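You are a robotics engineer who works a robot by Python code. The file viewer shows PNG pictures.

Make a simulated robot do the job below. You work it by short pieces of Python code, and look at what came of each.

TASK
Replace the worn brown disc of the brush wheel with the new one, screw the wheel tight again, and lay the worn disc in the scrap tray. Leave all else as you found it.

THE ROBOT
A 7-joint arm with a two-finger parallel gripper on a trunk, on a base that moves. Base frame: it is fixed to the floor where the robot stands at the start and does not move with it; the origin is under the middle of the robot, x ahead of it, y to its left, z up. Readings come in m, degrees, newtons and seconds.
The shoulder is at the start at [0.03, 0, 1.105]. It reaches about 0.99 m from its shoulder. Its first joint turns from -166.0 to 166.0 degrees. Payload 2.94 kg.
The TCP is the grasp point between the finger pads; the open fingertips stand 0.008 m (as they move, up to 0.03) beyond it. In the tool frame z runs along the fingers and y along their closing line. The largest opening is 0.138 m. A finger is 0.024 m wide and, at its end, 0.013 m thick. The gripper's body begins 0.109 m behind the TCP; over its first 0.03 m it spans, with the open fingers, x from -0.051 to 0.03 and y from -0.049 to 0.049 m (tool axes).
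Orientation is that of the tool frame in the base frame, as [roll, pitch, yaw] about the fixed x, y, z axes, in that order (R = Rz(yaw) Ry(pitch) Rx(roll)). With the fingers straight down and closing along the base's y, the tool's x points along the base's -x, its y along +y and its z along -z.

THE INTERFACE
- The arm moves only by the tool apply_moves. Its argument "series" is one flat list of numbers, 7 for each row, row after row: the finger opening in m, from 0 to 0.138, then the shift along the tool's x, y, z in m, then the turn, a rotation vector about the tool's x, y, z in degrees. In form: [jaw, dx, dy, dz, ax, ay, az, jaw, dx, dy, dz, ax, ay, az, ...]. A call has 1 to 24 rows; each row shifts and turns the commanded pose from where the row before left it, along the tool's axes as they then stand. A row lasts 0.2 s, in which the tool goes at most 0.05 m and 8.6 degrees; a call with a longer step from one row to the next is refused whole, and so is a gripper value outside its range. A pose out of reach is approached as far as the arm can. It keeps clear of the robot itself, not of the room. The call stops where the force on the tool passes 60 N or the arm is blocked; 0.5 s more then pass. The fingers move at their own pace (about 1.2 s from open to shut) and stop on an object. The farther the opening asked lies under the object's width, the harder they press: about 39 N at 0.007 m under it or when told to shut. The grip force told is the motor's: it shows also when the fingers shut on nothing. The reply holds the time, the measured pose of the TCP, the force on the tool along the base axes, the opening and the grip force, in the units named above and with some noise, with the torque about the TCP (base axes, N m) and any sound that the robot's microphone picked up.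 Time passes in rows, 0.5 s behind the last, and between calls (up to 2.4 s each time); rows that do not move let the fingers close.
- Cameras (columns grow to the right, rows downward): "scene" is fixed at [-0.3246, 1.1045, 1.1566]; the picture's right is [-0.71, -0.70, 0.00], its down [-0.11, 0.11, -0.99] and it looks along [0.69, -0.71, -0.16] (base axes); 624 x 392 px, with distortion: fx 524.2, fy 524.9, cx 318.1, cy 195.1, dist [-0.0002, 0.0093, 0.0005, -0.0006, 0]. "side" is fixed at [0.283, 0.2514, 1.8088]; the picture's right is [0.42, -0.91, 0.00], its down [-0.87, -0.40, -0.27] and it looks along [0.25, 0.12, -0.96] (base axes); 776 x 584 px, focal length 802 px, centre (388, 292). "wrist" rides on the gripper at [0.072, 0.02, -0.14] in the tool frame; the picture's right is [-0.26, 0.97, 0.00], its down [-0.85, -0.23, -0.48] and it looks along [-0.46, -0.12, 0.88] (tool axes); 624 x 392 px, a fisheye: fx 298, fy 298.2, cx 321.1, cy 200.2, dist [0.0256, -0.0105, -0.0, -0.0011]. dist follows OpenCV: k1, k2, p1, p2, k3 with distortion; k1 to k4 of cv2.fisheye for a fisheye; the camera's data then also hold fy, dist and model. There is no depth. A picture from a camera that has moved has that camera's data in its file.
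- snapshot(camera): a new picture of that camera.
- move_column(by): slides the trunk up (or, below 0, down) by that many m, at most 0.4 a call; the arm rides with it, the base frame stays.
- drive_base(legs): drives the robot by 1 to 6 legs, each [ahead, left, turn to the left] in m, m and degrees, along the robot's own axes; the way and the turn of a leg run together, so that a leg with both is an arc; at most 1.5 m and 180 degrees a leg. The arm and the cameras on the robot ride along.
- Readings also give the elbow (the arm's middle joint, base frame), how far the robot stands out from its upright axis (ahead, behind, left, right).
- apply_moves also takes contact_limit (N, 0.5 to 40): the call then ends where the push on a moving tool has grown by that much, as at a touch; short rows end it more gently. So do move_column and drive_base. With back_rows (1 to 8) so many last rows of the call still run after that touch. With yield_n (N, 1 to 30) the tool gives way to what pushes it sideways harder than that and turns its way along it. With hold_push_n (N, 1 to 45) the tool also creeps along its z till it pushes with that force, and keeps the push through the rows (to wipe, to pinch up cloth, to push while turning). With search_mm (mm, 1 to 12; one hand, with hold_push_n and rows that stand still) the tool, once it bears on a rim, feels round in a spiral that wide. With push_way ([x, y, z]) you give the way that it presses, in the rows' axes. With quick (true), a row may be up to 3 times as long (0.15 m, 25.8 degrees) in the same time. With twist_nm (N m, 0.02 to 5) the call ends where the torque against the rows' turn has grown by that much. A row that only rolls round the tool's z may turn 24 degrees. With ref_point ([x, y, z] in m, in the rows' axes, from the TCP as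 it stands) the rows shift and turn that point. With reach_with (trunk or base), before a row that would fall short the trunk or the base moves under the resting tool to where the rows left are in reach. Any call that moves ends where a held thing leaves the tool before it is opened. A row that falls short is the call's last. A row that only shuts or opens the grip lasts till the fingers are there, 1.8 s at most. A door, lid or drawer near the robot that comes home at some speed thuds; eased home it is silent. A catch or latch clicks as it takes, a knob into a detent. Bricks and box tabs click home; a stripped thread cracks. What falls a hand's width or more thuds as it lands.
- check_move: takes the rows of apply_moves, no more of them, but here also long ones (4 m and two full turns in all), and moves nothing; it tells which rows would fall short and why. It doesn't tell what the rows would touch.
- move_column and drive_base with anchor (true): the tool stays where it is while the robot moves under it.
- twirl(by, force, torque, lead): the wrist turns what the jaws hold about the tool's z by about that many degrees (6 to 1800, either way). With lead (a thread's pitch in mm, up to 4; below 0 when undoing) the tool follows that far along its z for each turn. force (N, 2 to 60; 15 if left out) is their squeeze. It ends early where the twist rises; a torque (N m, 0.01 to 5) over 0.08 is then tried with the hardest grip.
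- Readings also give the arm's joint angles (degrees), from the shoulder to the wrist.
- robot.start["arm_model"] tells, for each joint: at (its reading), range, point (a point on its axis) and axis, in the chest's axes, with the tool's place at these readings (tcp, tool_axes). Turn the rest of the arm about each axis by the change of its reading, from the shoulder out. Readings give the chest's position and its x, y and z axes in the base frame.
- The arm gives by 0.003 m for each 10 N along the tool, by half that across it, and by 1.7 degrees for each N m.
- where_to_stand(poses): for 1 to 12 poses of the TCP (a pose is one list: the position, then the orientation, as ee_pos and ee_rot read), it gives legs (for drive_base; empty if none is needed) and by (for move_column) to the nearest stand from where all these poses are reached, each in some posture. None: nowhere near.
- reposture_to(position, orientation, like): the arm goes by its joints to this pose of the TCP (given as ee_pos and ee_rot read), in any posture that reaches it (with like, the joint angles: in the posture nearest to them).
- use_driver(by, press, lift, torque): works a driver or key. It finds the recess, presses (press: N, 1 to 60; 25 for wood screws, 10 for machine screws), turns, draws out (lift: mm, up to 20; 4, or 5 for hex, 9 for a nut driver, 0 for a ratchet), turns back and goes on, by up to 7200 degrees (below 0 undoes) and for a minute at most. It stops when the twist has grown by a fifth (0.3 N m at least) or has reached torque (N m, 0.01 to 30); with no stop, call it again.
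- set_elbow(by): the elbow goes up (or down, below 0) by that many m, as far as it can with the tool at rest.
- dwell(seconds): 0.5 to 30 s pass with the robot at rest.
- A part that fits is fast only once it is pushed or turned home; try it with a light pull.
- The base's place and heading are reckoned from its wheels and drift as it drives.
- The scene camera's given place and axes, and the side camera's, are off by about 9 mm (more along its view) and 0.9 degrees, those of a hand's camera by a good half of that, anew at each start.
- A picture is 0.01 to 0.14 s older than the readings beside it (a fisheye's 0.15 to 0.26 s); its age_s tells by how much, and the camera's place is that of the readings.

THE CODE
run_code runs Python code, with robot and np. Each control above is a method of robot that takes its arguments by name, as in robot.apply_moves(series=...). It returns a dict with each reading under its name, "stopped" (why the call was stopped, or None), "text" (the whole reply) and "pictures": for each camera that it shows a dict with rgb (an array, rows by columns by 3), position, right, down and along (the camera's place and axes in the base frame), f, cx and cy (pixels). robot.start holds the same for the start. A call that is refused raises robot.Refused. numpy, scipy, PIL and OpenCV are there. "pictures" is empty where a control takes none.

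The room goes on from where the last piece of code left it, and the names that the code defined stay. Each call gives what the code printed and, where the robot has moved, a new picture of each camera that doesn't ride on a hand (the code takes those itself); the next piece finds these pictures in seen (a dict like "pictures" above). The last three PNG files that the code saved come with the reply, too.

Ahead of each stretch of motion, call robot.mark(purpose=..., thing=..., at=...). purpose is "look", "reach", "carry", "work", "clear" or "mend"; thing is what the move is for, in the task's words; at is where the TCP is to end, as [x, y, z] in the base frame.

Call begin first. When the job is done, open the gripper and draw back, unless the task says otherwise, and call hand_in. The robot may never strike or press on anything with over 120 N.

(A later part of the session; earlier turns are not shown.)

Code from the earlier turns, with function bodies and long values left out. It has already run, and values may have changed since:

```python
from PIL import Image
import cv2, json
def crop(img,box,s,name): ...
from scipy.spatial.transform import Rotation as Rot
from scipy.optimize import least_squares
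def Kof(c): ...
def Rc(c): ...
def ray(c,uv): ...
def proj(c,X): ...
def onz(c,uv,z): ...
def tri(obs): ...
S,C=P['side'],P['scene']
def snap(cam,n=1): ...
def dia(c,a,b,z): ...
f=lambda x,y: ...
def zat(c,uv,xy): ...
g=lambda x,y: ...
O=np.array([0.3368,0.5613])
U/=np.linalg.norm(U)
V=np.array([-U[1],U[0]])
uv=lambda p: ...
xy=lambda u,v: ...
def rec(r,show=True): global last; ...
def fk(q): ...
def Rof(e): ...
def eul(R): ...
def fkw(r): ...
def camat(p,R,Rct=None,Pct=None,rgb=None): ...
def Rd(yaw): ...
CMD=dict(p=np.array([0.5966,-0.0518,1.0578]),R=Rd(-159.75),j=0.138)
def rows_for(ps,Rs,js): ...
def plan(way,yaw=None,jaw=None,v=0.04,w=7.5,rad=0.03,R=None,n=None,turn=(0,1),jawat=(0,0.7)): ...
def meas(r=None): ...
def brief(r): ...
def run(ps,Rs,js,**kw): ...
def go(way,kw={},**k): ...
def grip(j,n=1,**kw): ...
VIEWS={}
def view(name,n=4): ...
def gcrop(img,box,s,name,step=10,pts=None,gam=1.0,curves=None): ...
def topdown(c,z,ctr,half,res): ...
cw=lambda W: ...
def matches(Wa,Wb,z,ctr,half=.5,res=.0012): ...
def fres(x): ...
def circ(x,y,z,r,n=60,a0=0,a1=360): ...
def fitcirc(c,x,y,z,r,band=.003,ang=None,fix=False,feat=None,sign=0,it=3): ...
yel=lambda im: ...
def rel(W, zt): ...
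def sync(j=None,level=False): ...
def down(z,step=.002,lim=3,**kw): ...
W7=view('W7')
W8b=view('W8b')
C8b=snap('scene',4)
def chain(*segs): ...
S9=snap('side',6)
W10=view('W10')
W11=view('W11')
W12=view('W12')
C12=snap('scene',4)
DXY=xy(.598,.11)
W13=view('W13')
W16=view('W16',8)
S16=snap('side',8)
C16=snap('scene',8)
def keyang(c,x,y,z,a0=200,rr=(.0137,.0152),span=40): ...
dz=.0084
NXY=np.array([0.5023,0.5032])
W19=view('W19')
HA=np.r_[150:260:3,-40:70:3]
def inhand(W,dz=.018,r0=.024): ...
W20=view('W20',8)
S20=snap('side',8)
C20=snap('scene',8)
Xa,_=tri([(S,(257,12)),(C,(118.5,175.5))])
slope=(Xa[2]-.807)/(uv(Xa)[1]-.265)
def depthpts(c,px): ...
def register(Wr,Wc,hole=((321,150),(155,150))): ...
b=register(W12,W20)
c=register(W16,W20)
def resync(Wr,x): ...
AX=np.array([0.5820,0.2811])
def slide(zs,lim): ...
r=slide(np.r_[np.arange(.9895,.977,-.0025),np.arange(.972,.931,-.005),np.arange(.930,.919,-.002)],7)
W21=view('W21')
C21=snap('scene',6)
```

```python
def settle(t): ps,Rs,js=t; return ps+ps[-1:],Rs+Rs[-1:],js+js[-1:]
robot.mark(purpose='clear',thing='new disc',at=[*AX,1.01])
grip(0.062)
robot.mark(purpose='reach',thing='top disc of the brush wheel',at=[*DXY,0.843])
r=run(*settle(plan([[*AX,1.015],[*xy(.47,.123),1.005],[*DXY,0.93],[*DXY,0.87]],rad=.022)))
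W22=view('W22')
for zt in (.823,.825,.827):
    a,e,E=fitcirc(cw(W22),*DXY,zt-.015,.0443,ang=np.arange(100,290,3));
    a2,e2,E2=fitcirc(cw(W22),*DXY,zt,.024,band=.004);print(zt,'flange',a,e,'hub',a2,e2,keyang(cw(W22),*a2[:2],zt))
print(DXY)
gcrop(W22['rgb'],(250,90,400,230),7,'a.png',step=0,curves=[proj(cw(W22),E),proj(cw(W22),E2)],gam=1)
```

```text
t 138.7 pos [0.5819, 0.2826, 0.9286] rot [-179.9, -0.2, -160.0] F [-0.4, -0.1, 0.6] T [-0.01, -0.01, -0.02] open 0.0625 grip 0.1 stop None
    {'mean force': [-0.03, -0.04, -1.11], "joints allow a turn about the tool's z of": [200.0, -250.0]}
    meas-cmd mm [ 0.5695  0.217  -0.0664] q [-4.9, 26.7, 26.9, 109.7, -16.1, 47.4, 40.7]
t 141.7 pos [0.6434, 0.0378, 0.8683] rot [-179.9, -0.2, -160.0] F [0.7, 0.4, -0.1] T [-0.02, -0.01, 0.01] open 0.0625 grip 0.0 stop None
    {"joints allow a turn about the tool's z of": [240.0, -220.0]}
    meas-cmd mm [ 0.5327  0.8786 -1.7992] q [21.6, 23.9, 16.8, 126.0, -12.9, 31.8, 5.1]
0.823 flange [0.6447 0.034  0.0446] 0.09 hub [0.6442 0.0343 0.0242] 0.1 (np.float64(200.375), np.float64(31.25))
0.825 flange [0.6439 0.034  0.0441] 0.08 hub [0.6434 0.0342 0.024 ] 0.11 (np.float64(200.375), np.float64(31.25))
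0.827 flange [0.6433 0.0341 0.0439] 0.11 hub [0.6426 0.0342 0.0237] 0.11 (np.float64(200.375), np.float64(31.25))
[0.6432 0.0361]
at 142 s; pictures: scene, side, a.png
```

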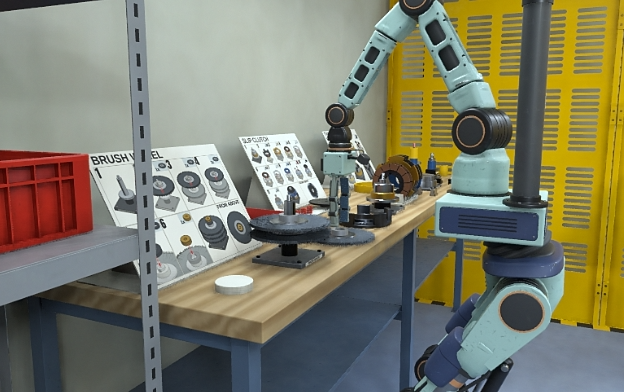

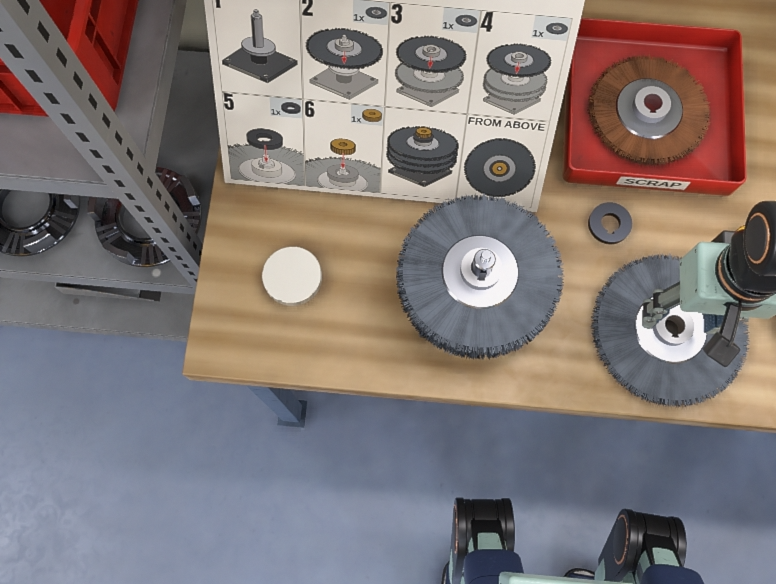

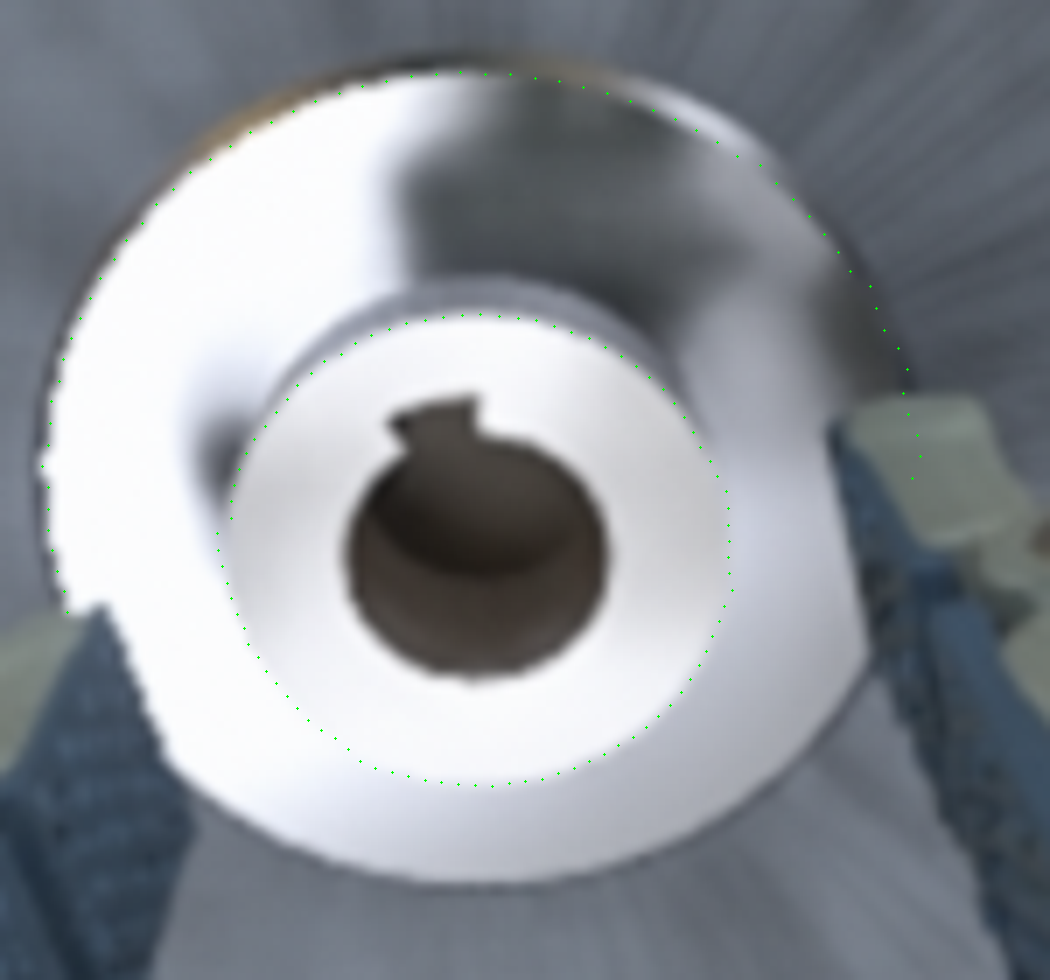

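```python
D2=np.array([0.6434,0.0342])
r=go([[*D2,0.8432]],v=.014)
r=grip(0.040)
W23=view('W23');print(inhand(W23));x=register(W13,W23)
robot.mark(purpose='carry',thing='top disc of the brush wheel',at=[*AX,0.953])
if abs(r['opening']-.048)<.003 and abs(r['ft_force'][2])<5:
    r=run(*settle(plan([[*D2,1.03],[*AX,1.03],[*AX,1.022]],rad=.05,v=.034)))
W24=view('W24',8);print(inhand(W24));b=register(W12,W24)
C24=snap('scene',6);gcrop(C24['rgb'],(240,150,340,250),10,'c.png',step=0,gam=.7)
```

```text
t 143.0 pos [0.6435, 0.0345, 0.8434] rot [-179.9, -0.2, -160.0] F [-0.4, 0.2, -0.6] T [-0.02, -0.02, 0.02] open 0.0625 grip 0.2 stop None
    {"joints allow a turn about the tool's z of": [240.0, -220.0]}
    meas-cmd mm [ 0.3933  0.013  -0.4756] q [20.1, 27.5, 14.8, 126.4, -14.8, 27.8, 6.6]
t 144.1 pos [0.6435, 0.0344, 0.8434] rot [-179.9, -0.2, -160.0] F [0.2, -0.4, -0.3] T [0.04, -0.01, 0.01] open 0.0477 grip 38.7 stop None
    {'mean force': [-0.2, -0.05, 0.16], "joints allow a turn about the tool's z of": [240.0, -220.0]}
    meas-cmd mm [ 0.4457 -0.0166 -0.4756] q [20.1, 27.5, 14.8, 126.4, -14.8, 27.8, 6.6]
(array([ 1.22,  0.05, 24.41]), 0.05, (np.float64(199.75), np.float64(33.0)))
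  n 139 res 0.077 shift mm [-0.9181  0.1012 -0.5947] rot [0.0924 0.0524 0.1291]
t 147.5 pos [0.5815, 0.2828, 1.0216] rot [-179.9, -0.2, -160.0] F [0.8, 0.1, -3.2] T [0.0, 0.01, 0.04] open 0.0477 grip 37.9 stop None
    {"joints allow a turn about the tool's z of": [140.0, -250.0]}
    meas-cmd mm [ 0.2424  1.0699 -0.4511] q [0.0, 19.1, 32.6, 103.6, -11.6, 60.7, 37.2]
(array([ 1.22,  0.11, 24.41]), 0.04, (np.float64(200.0), np.float64(33.0)))
  n 275 res 0.044 shift mm [-0.0815  0.8474  2.284 ] rot [-0.1046  0.0037  0.0708]
at 148 s; pictures: scene, side, c.png
```

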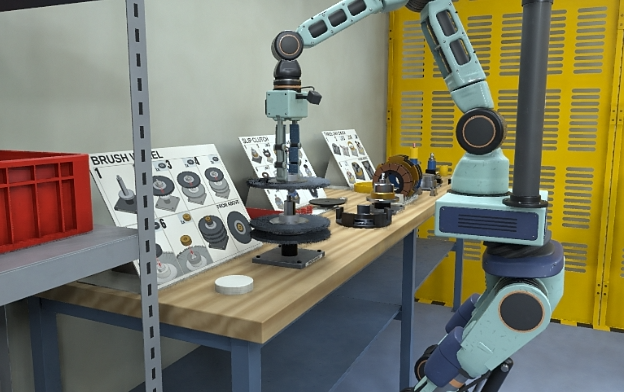

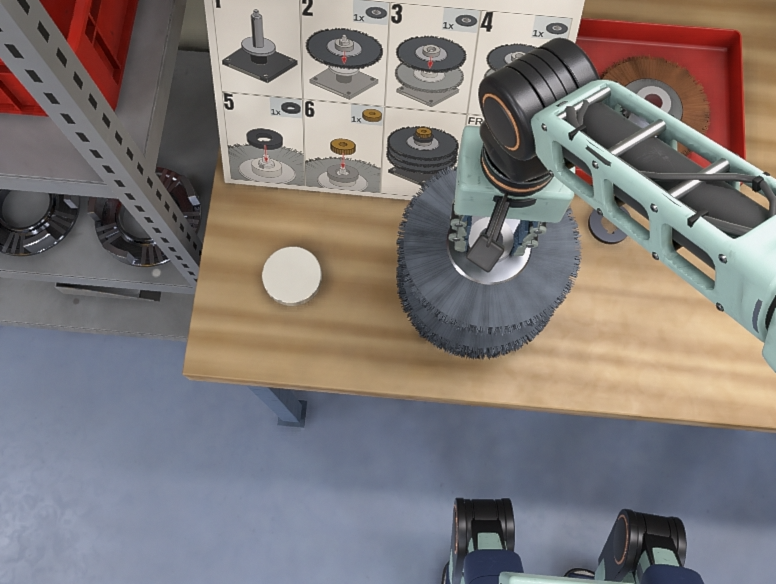

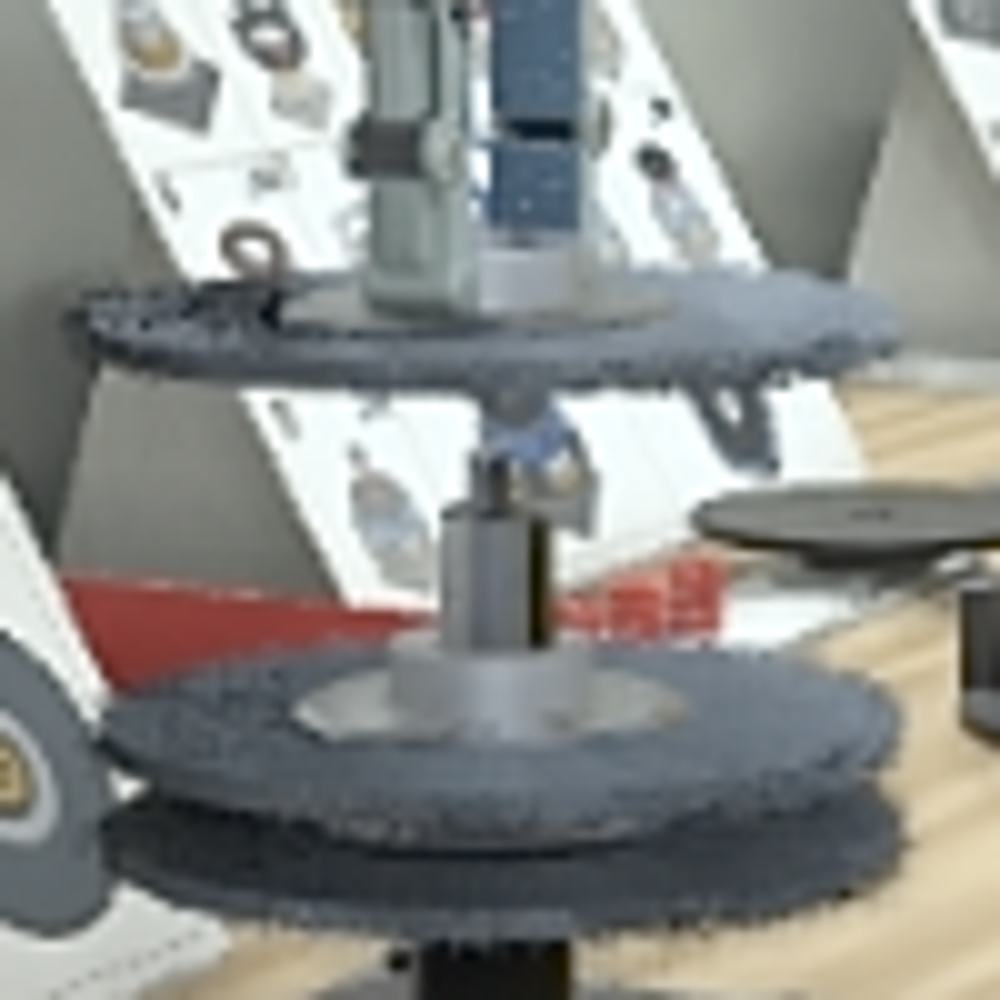

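```python
print([(k,VIEWS[k]['age_s']) for k in('W12','W14','W16','W20','W22','W24')])
W25=view('W25',6);b=register(W12,W25);print(W25['age_s'])
S24=snap('side',8);C24=snap('scene',8)
def shift(A,B,box):
    g=lambda c:cv2.cvtColor(c['rgb'],cv2.COLOR_RGB2GRAY)
    m=np.zeros(A['rgb'].shape[:2],np.uint8);m[box[1]:box[3],box[0]:box[2]]=255
    p0=cv2.goodFeaturesToTrack(g(A),60,.05,3,mask=m);p1,st,er=cv2.calcOpticalFlowPyrLK(g(A),g(B),p0,None,winSize=(7,7),maxLevel=1,criteria=(3,50,.001))
    return np.median((p1-p0).reshape(-1,2),0)
def d3(Sa,Sb,Ca,Cb):
    X=np.array([.587,.2726,1.17]);ds=shift(Sa,Sb,(470,175,560,215));dc=shift(Ca,Cb,(272,82,304,114))
    return ds,dc,(tri([(Sa,proj(Sa,X)+ds),(Ca,proj(Ca,X)+dc)])[0]-X)*1000
print('16->20',d3(S16,S20,C16,C20));print('16->24',d3(S16,S24,C16,C24));print('20->24',d3(S20,S24,C20,C24))
print('scene fingers',[shift(C12,c,(277,150,302,178)) for c in(C16,C20,C24)])
for Sx,z in((S16,1.022),(S20,1.0189),(S24,1.0216)): print(fitcirc(Sx,.587,.2726,z-.033+dz,.0445,ang=np.arange(140,265,3))[:2])
print(fitcirc(S9,.587,.2726,.920+dz,.0445,ang=np.arange(140,265,3))[:2])
```

```text
[('W12', 0.245), ('W14', 0.247), ('W16', 0.235), ('W20', 0.245), ('W22', 0.251), ('W24', 0.255)]
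  n 276 res 0.043 shift mm [-0.0787  0.8501  2.2875] rot [-0.1048  0.005   0.0705]
0.255
16->20 (array([-0.5657,  1.315 ], dtype=float32), array([-0.0664,  1.3922], dtype=float32), array([ 0.2212,  0.0724, -3.2029]))
16->24 (array([-1.6659, -2.0933], dtype=float32), array([-1.1224,  0.341 ], dtype=float32), array([ 1.633 ,  2.0714, -0.8037]))
20->24 (array([-0.9103, -3.289 ], dtype=float32), array([-1.0042, -1.0887], dtype=float32), array([1.4137, 1.8153, 2.4485]))
scene fingers [array([0.371 , 0.0006], dtype=float32), array([0.329 , 1.1935], dtype=float32), array([-0.5671,  0.2556], dtype=float32)]
(array([0.586 , 0.2734, 0.0442]), 0.19)
(array([0.5876, 0.2712, 0.044 ]), 0.07)
(array([0.5893, 0.2768, 0.0468]), 0.21)
(array([0.5872, 0.2723, 0.0439]), 0.13)
at 148 s; pictures: none, as the robot has not moved
```

```python
CMD['p']=np.r_[AX+[.0006,.00085],1.0214]
A3=AX-[.0006,.00025]
r=go([[*A3,1.005],[*A3,0.992]],v=.012,rad=.005)
r=slide(np.r_[np.arange(.9895,.977,-.0025),np.arange(.972,.958,-.005),np.arange(.957,.946,-.002)],7)
W26=view('W26');print(inhand(W26))
Image.fromarray(np.hstack([gcrop(W['rgb'],(260,120,390,250),6,None,step=0) for W in(W11,W26)])).save('a.png')
C26=snap('scene',6);gcrop(C26['rgb'],(240,160,340,260),10,'c.png',step=0,gam=.7)
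```

```text
t 148.6 pos [0.5829, 0.2807, 0.9915] rot [-179.8, -0.3, -160.0] F [1.3, -0.1, -2.7] T [-0.02, 0.05, 0.02] open 0.0477 grip 38.4 stop None
    {"joints allow a turn about the tool's z of": [150.0, -250.0]}
    meas-cmd mm [ 1.2957 -0.6939 -0.5215] q [-0.8, 21.1, 31.6, 106.3, -13.1, 56.3, 38.3]
t 152.2 pos [0.5805, 0.282, 0.9524] rot [-179.9, -0.2, -160.0] F [-0.2, -1.0, -1.9] T [0.0, 0.0, 0.0] open 0.0477 grip 38.4 stop stopped in row 15: the force on the tool changed by as much as was asked; the commanded pose now lies on the row's line, as far along as the tool got
    {"joints allow a turn about the tool's z of": [200.0, -250.0], 'stopped in row 15': "the force on the tool changed by as much as was asked; the commanded pose now lies on the row's line, as far along as the tool got"}
    meas-cmd mm [-0.4011  0.1046  5.2358] q [-2.5, 24.5, 29.9, 108.8, -15.5, 50.8, 40.4]
(array([ 1.21,  0.09, 24.41]), 0.05, (np.float64(200.5), np.float64(32.5)))
at 152 s; pictures: scene, side, a.png, c.png
```

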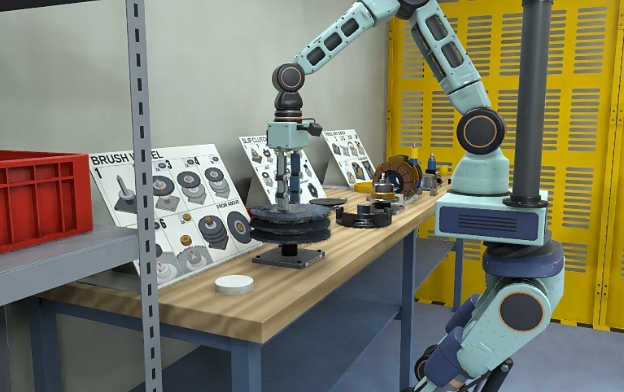

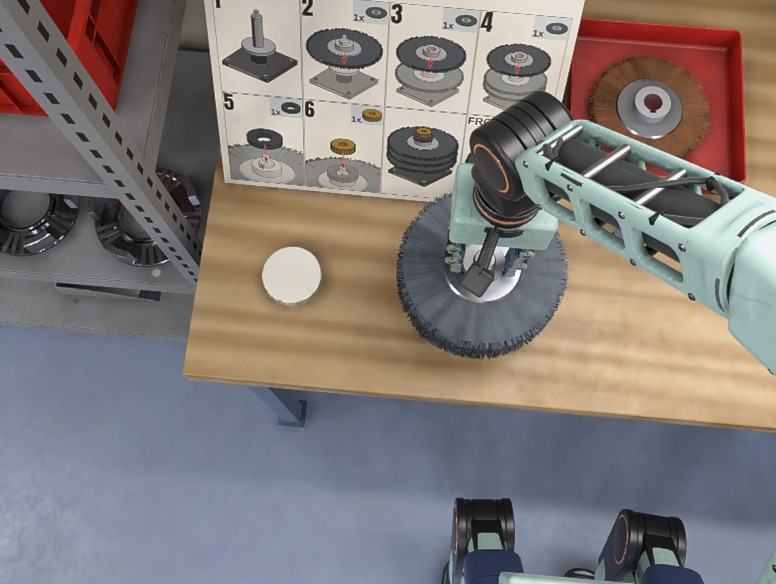

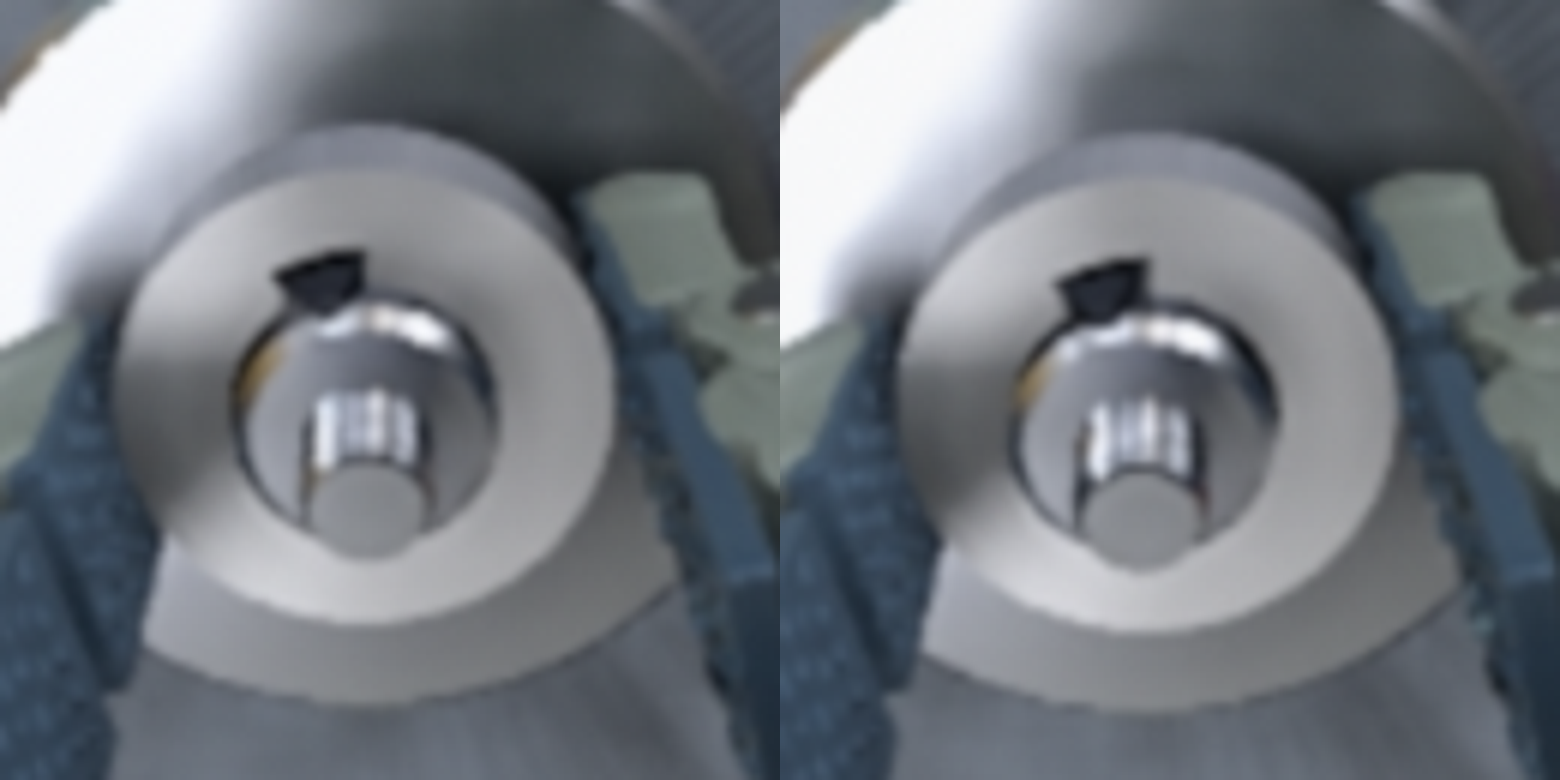

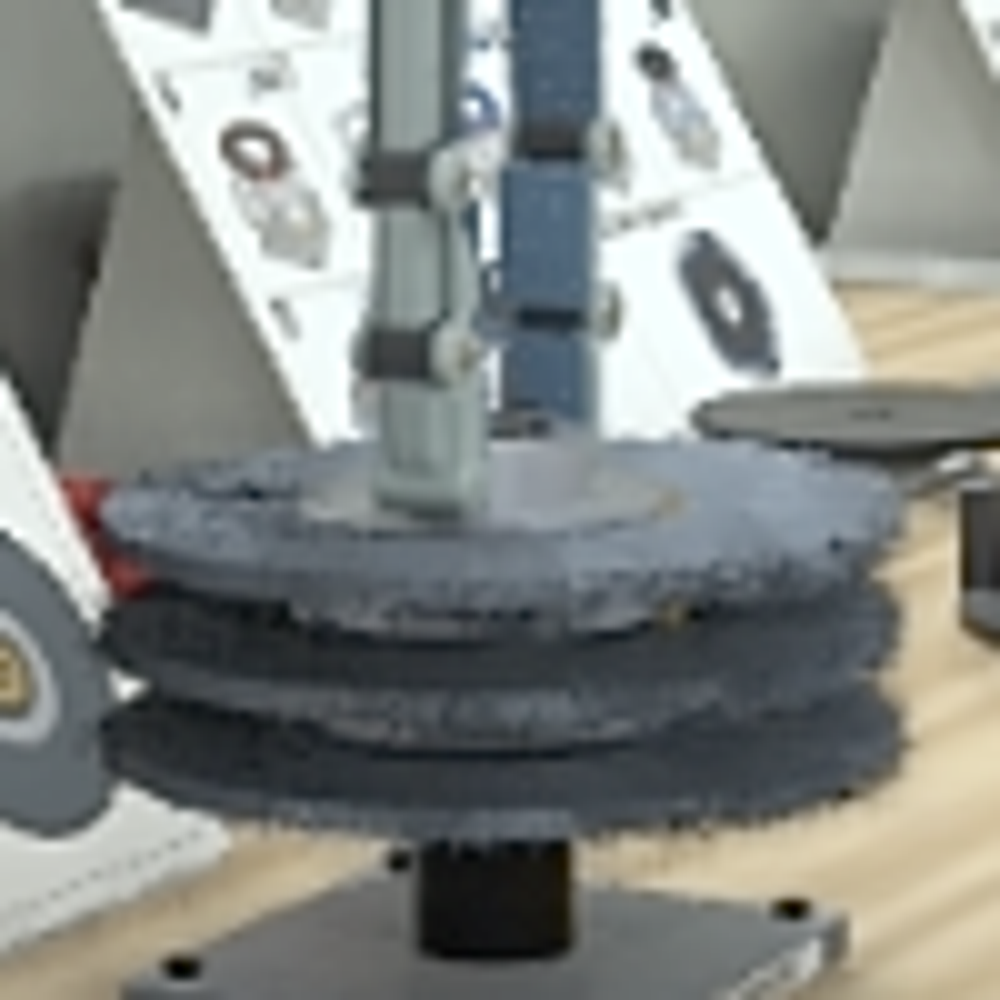

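```python
robot.mark(purpose='clear',thing='top disc of the brush wheel',at=[*A3,1.01])
grip(0.068)
W2XY=np.array([0.7457,0.1546])
robot.mark(purpose='reach',thing='washer of the brush wheel',at=[*W2XY,0.830])
r=run(*chain(dict(way=[[*A3,1.015],[*W2XY,0.99],[*W2XY,0.858]],rad=.028),[[*W2XY,.853],[*W2XY,.852]]))
W27=view('W27')
for zt in (.808,.8095,.811):
    a2,e2,E2=fitcirc(cw(W27),*W2XY,zt,.028,band=.004,feat=yel,sign=1);print(zt,a2,e2,keyang(dict(cw(W27),rgb=np.dstack([-yel(W27['rgb'].astype(float))]*3)),*a2[:2],zt))
gcrop(W27['rgb'],(250,90,400,230),7,'a.png',step=0,curves=[proj(cw(W27),E2)],gam=.7)
```

```text
t 152.8 pos [0.5806, 0.2821, 0.9525] rot [-179.9, -0.2, -160.0] F [-0.3, -0.7, 0.2] T [-0.01, 0.0, -0.01] open 0.0682 grip 0.0 stop None
    {'mean force': [-0.15, 0.0, -0.75], "joints allow a turn about the tool's z of": [200.0, -250.0]}
    meas-cmd mm [-0.5271  0.0821 -0.2062] q [-2.5, 24.6, 29.9, 108.8, -15.5, 50.8, 40.4]
t 155.9 pos [0.7455, 0.1537, 0.8514] rot [-179.8, -0.3, -160.0] F [1.0, -0.3, -0.2] T [0.0, -0.03, -0.01] open 0.0682 grip 0.0 stop None
    {"joints allow a turn about the tool's z of": [210.0, -220.0]}
    meas-cmd mm [ 0.087   0.0391 -0.5864] q [11.8, 41.6, 20.5, 98.2, -19.6, 43.9, 18.5]
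0.808 [0.7476 0.1552 0.0282] 0.09 (np.float64(200.0), np.float64(33.5))
0.8095 [0.7469 0.1551 0.028 ] 0.09 (np.float64(200.0), np.float64(33.5))
0.811 [0.7463 0.1551 0.0277] 0.09 (np.float64(200.0), np.float64(33.5))
at 156 s; pictures: scene, side, a.png
```

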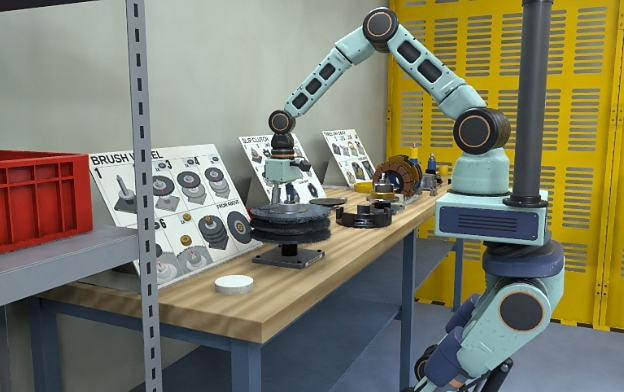

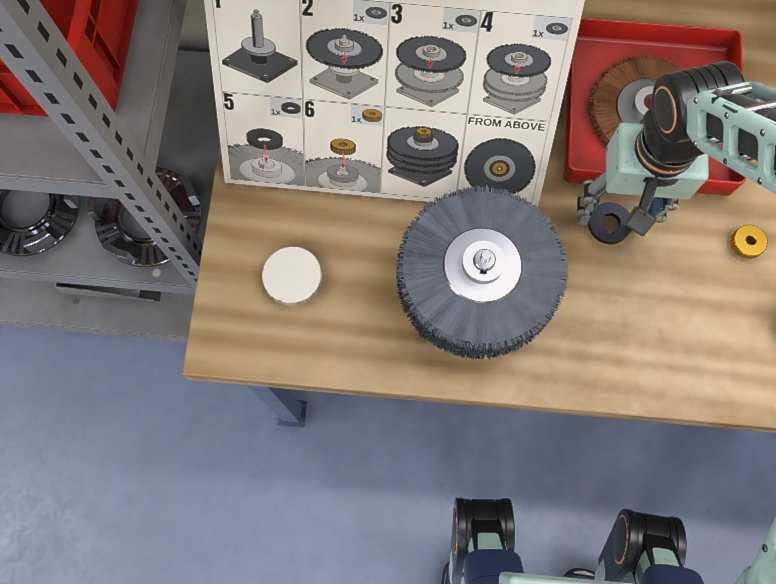

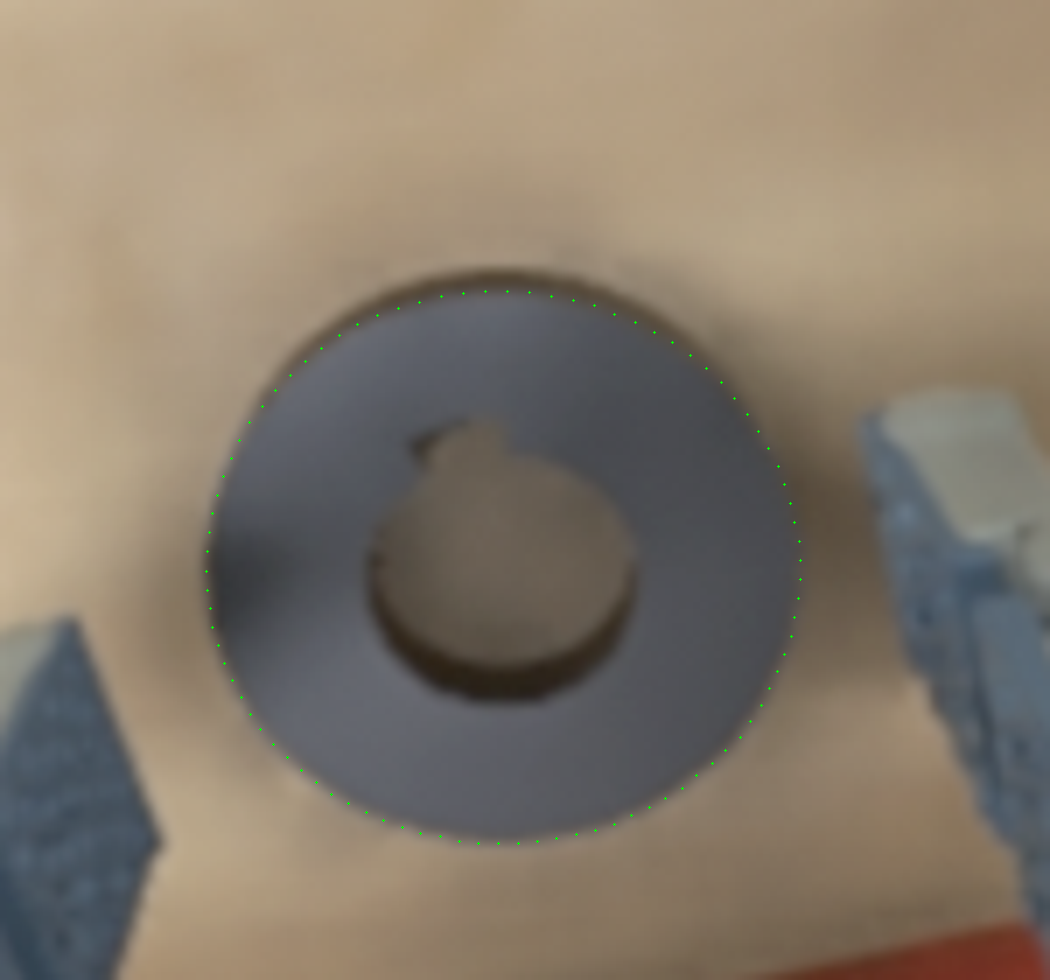

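```python
W3XY=np.array([0.7469,0.1551])
r=go([[*W3XY,0.8316]],v=.011)
r=grip(0.048)
W28=view('W28');print(inhand(W28,.022,.028),inhand(W8b,.0208,.028))
robot.mark(purpose='carry',thing='washer of the brush wheel',at=[*AX,0.967])
if abs(r['opening']-.0556)<.003 and abs(r['ft_force'][2])<6:
    r=run(*chain(dict(way=[[*W3XY,1.0],[*AX,1.022],[*AX,0.992]],rad=.025,v=.036),[[*AX,.986],[*AX,.983],[*AX,.982]]))
W29=view('W29',6);print(inhand(W29,.022,.028))
for W in(W7,W8b,W10,W29):
    a,e,E=fitcirc(cw(W),*AX,.920,.0443,ang=np.arange(110,270,3));print('flange rel',(a[:2]-W['cmd']['p'][:2])*1000,a[2],e)
x=register(W10,W29,((321,130),(150,140)))
gcrop(W29['rgb'],(240,90,410,250),6,'a.png',step=0,curves=[proj(cw(W29),E)],gam=.7)
C29=snap('scene',6);gcrop(C29['rgb'],(260,170,320,220),14,'c.png',step=0,gam=.7)
```

```text
t 156.8 pos [0.7474, 0.1545, 0.8301] rot [-179.9, -0.2, -160.0] F [0.2, 0.5, -0.4] T [-0.02, -0.03, 0.02] open 0.0682 grip 0.0 stop None
    {"joints allow a turn about the tool's z of": [210.0, -220.0]}
    meas-cmd mm [ 0.8896 -0.4032 -1.0056] q [11.2, 43.9, 19.5, 97.9, -20.3, 41.8, 19.0]
t 157.9 pos [0.7476, 0.1541, 0.8314] rot [-179.9, -0.2, -160.0] F [-0.1, 0.2, -0.3] T [0.05, 0.0, 0.01] open 0.0555 grip 37.8 stop None
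    {'mean force': [-0.09, 0.09, 0.31], "joints allow a turn about the tool's z of": [210.0, -220.0]}
    meas-cmd mm [ 0.6257 -0.7952 -0.1029] q [11.2, 43.8, 19.5, 98.0, -20.3, 41.9, 18.9]
(array([-0.61, -0.29, 28.12]), 0.06, (np.float64(214.625), np.float64(6.75))) (array([ 0.02, -0.24, 28.11]), 0.1, (np.float64(200.125), np.float64(32.75)))
t 161.6 pos [0.5814, 0.2797, 0.9805] rot [-179.9, -0.3, -160.0] F [0.6, 1.1, -1.2] T [0.02, 0.01, -0.02] open 0.0555 grip 38.3 stop None
    {"joints allow a turn about the tool's z of": [150.0, -250.0]}
    meas-cmd mm [ 0.0415 -0.9957 -0.977 ] q [-2.2, 21.8, 29.8, 107.0, -13.0, 54.7, 38.2]
(array([-0.48, -0.35, 28.05]), 0.05, (np.float64(197.5), np.float64(29.5)))
flange rel [ 1.7077 -0.2353] 0.04446536115838136 0.08
flange rel [ 0.4859 -0.0972] 0.044550218225238504 0.08
flange rel [0.5988 0.1422] 0.04428490400480342 0.08
flange rel [0.5254 0.8189] 0.04459555417122216 0.08
  n 259 res 0.041 shift mm [ 0.633  -0.5652  0.4903] rot [0.1706 0.1634 0.1605]
at 162 s; pictures: scene, side, a.png, c.png
```

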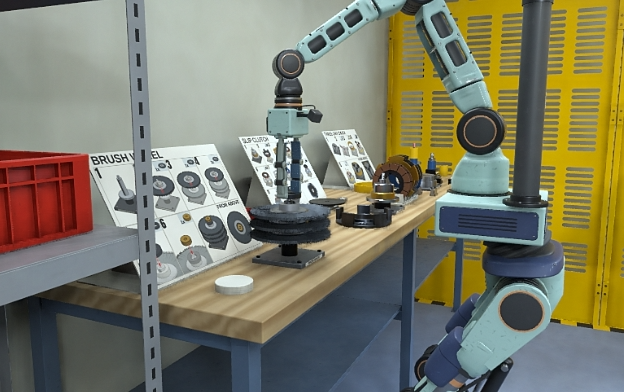

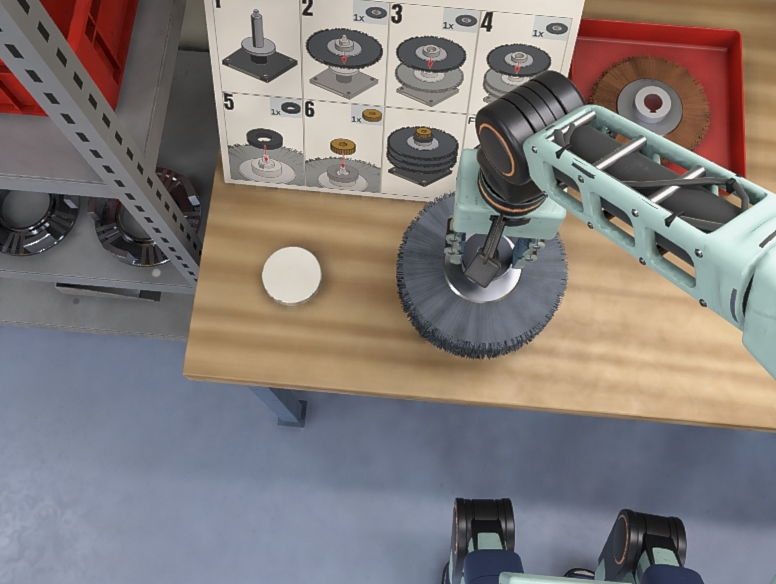

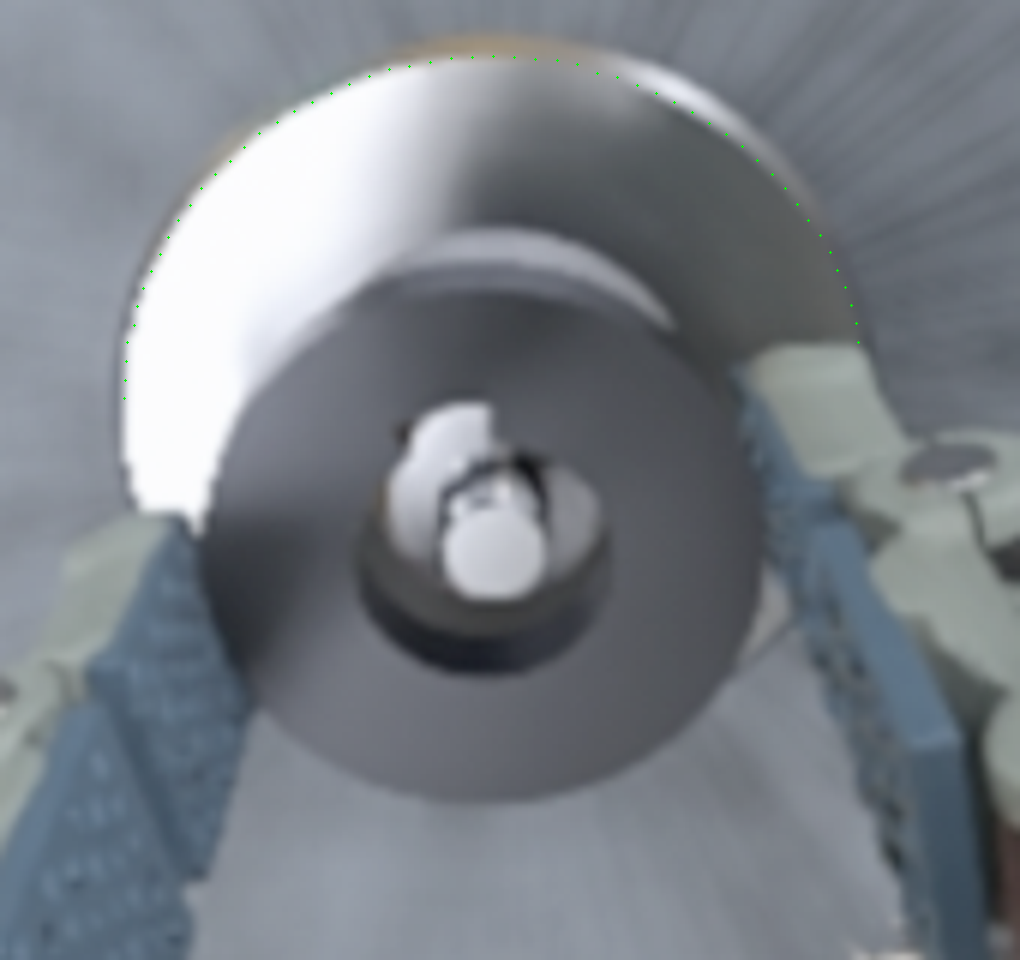

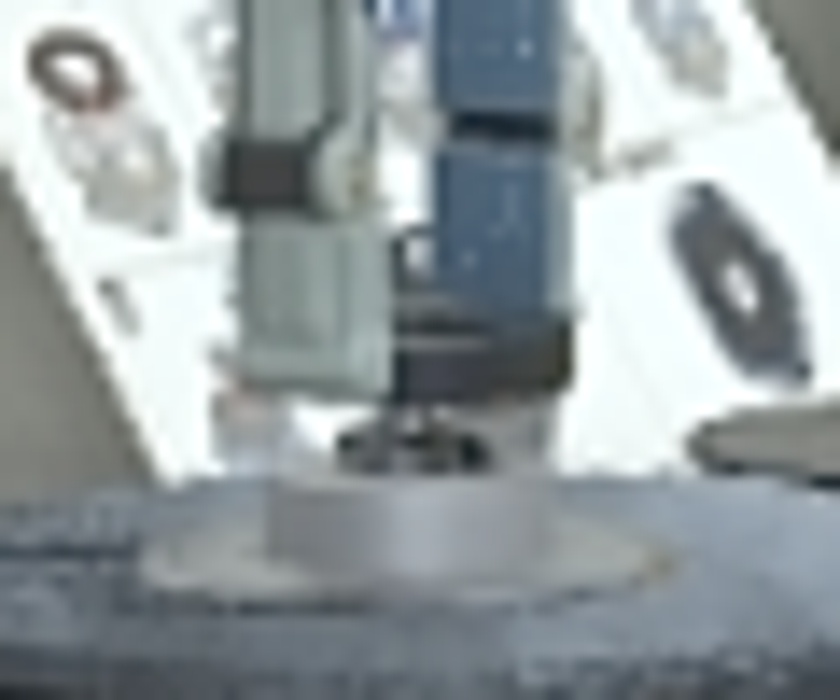

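```python
CMD['p']=np.r_[AX-[.0001,.0009],.9806]
zs=np.arange(.9786,.9595,-.002);ps=[np.r_[AX,z] for z in zs]
r=run(ps,[CMD['R']]*len(ps),[CMD['j']]*len(ps),contact_limit=5)
if r['stopped']: CMD['p']=np.r_[AX,meas()[0][2]]
W30=view('W30');print(inhand(W30,.022,.028))
Image.fromarray(np.hstack([gcrop(W['rgb'],(260,120,390,250),6,None,step=0,gam=.7) for W in(W8b,W30)])).save('a.png')
C30=snap('scene',6);Image.fromarray(np.hstack([gcrop(c['rgb'],(260,170,320,220),12,None,step=0,gam=.7) for c in(C8b,C30)])).save('c.png')
```

```text
t 163.9 pos [0.5829, 0.2817, 0.9682] rot [-179.9, -0.3, -160.0] F [0.1, 0.0, 0.7] T [0.03, 0.0, 0.0] open 0.0555 grip 37.8 stop stopped in row 9: the force on the tool changed by as much as was asked; the commanded pose now lies on the row's line, as far along as the tool got
    {"joints allow a turn about the tool's z of": [150.0, -250.0], 'stopped in row 9': "the force on the tool changed by as much as was asked; the commanded pose now lies on the row's line, as far along as the tool got"}
    meas-cmd mm [0.494  0.6595 7.4625] q [-2.9, 23.1, 29.3, 107.7, -13.9, 52.9, 39.0]
(array([-0.66, -0.32, 27.99]), 0.07, (np.float64(200.375), np.float64(32.25)))
at 164 s; pictures: scene, side, a.png, c.png
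```

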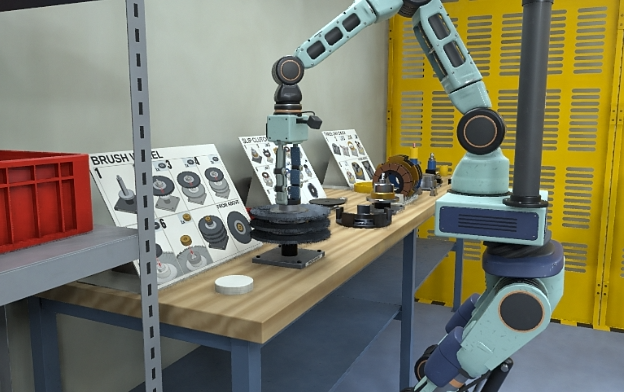

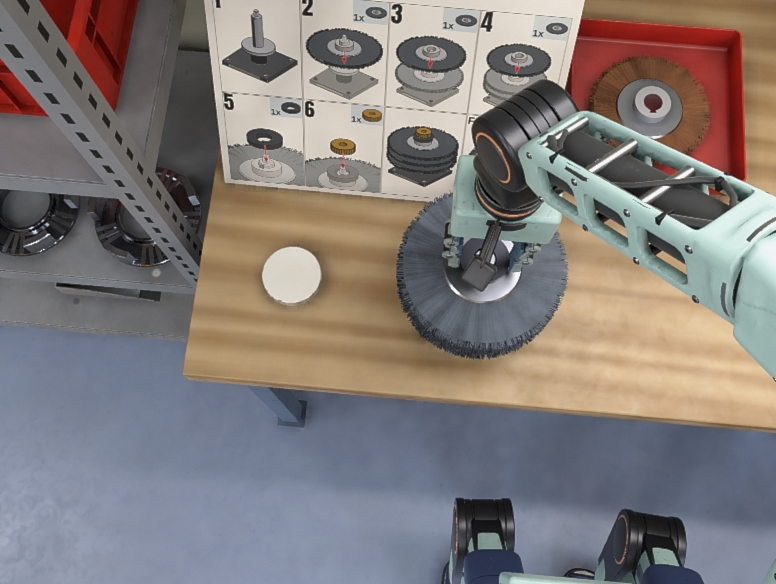

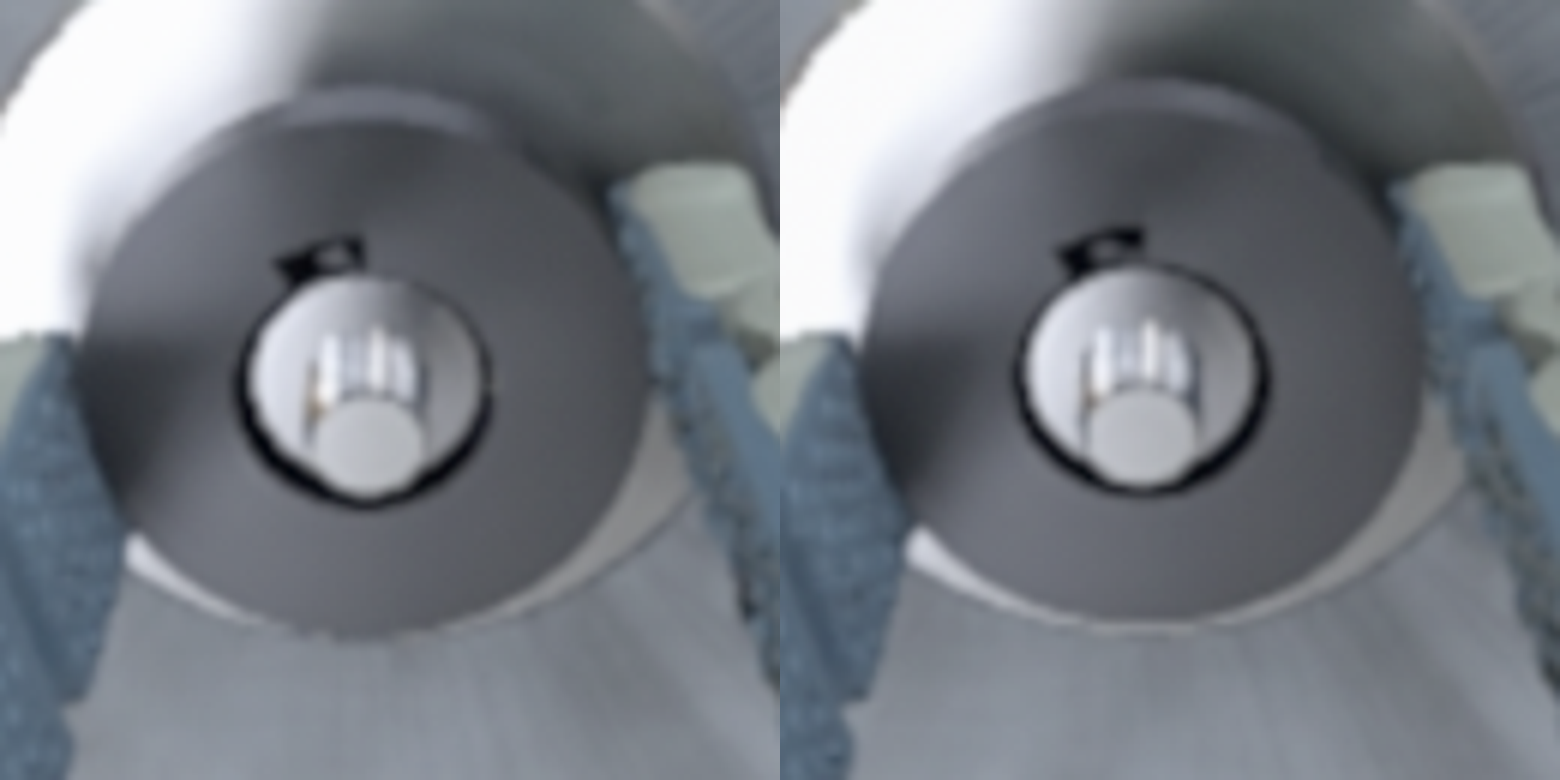

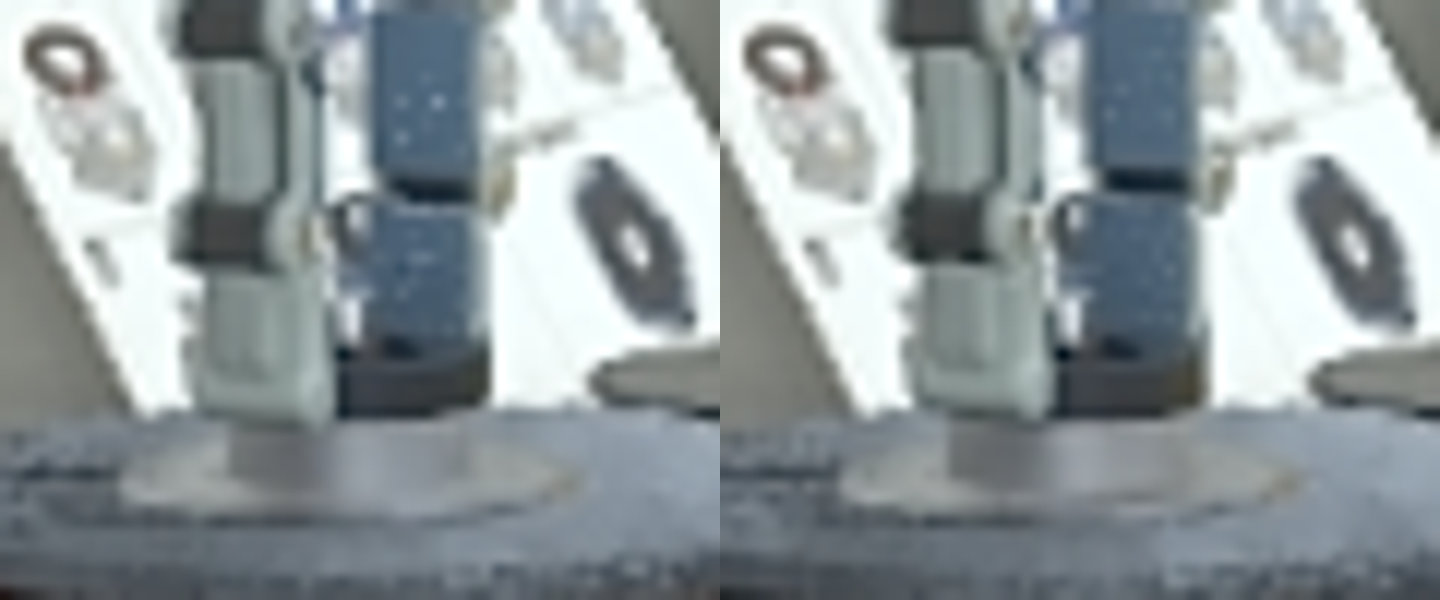

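```python
robot.mark(purpose='clear',thing='washer of the brush wheel',at=[*AX,1.01])
grip(0.064)
CMD['R']=Rof([-179.9,-0.25,-160]);CMD['p']=np.r_[AX,.9675]
N2=np.array([0.7958,-0.0175])
robot.mark(purpose='reach',thing='nut of the brush wheel',at=[*N2,0.834])
r=run(*chain(dict(way=[[*AX,1.02],[*xy(.56,.2),1.0],[*N2,0.92],[*N2,0.868]],rad=.025,yaw=-55,w=8.4,turn=(.06,1),jaw=.056,jawat=(.3,1)),[[*N2,.863],[*N2,.862]]))
W31=view('W31')
for zt in (.816,.8175,.819):
    a2,e2,E2=fitcirc(cw(W31),*N2,zt,.0213,band=.004,feat=lambda im:im[...,2],sign=1,ang=np.arange(30,250,4));print(zt,a2,e2,fitcirc(cw(W31),*a2[:2],zt,.0068,band=.003,feat=yel,sign=1)[:2])
gcrop(W31['rgb'],(250,90,400,230),7,'a.png',step=0,curves=[proj(cw(W31),E2)],gam=.8)
```

```text
t 164.6 pos [0.5828, 0.2817, 0.9681] rot [-179.9, -0.3, -160.0] F [-0.7, 0.6, -0.9] T [0.02, -0.02, 0.0] open 0.0641 grip 0.0 stop None
    {'mean force': [-0.02, -0.1, 0.08], "joints allow a turn about the tool's z of": [150.0, -250.0]}
    meas-cmd mm [ 0.5765  0.8412 -0.0505] q [-2.9, 23.1, 29.3, 107.7, -13.9, 52.8, 39.0]
t 168.4 pos [0.7942, -0.016, 0.8616] rot [-179.8, 0.1, -54.9] F [-0.8, 0.2, -0.3] T [-0.04, -0.01, -0.02] open 0.0562 grip 0.0 stop None
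    {"joints allow a turn about the tool's z of": [340.0, -90.0]}
    meas-cmd mm [-0.6493  1.5717 -0.2017] q [41.3, 44.8, 34.7, 96.4, -31.9, 49.0, -97.8]
0.816 [ 0.7968 -0.0186  0.0222] 0.09 (array([ 0.7969, -0.0187,  0.0067]), 0.09)
0.8175 [ 0.797  -0.0192  0.022 ] 0.08 (array([ 0.7971, -0.0193,  0.0066]), 0.09)
0.819 [ 0.7972 -0.0198  0.0218] 0.07 (array([ 0.7972, -0.0199,  0.0066]), 0.09)
at 168 s; pictures: scene, side, a.png
```

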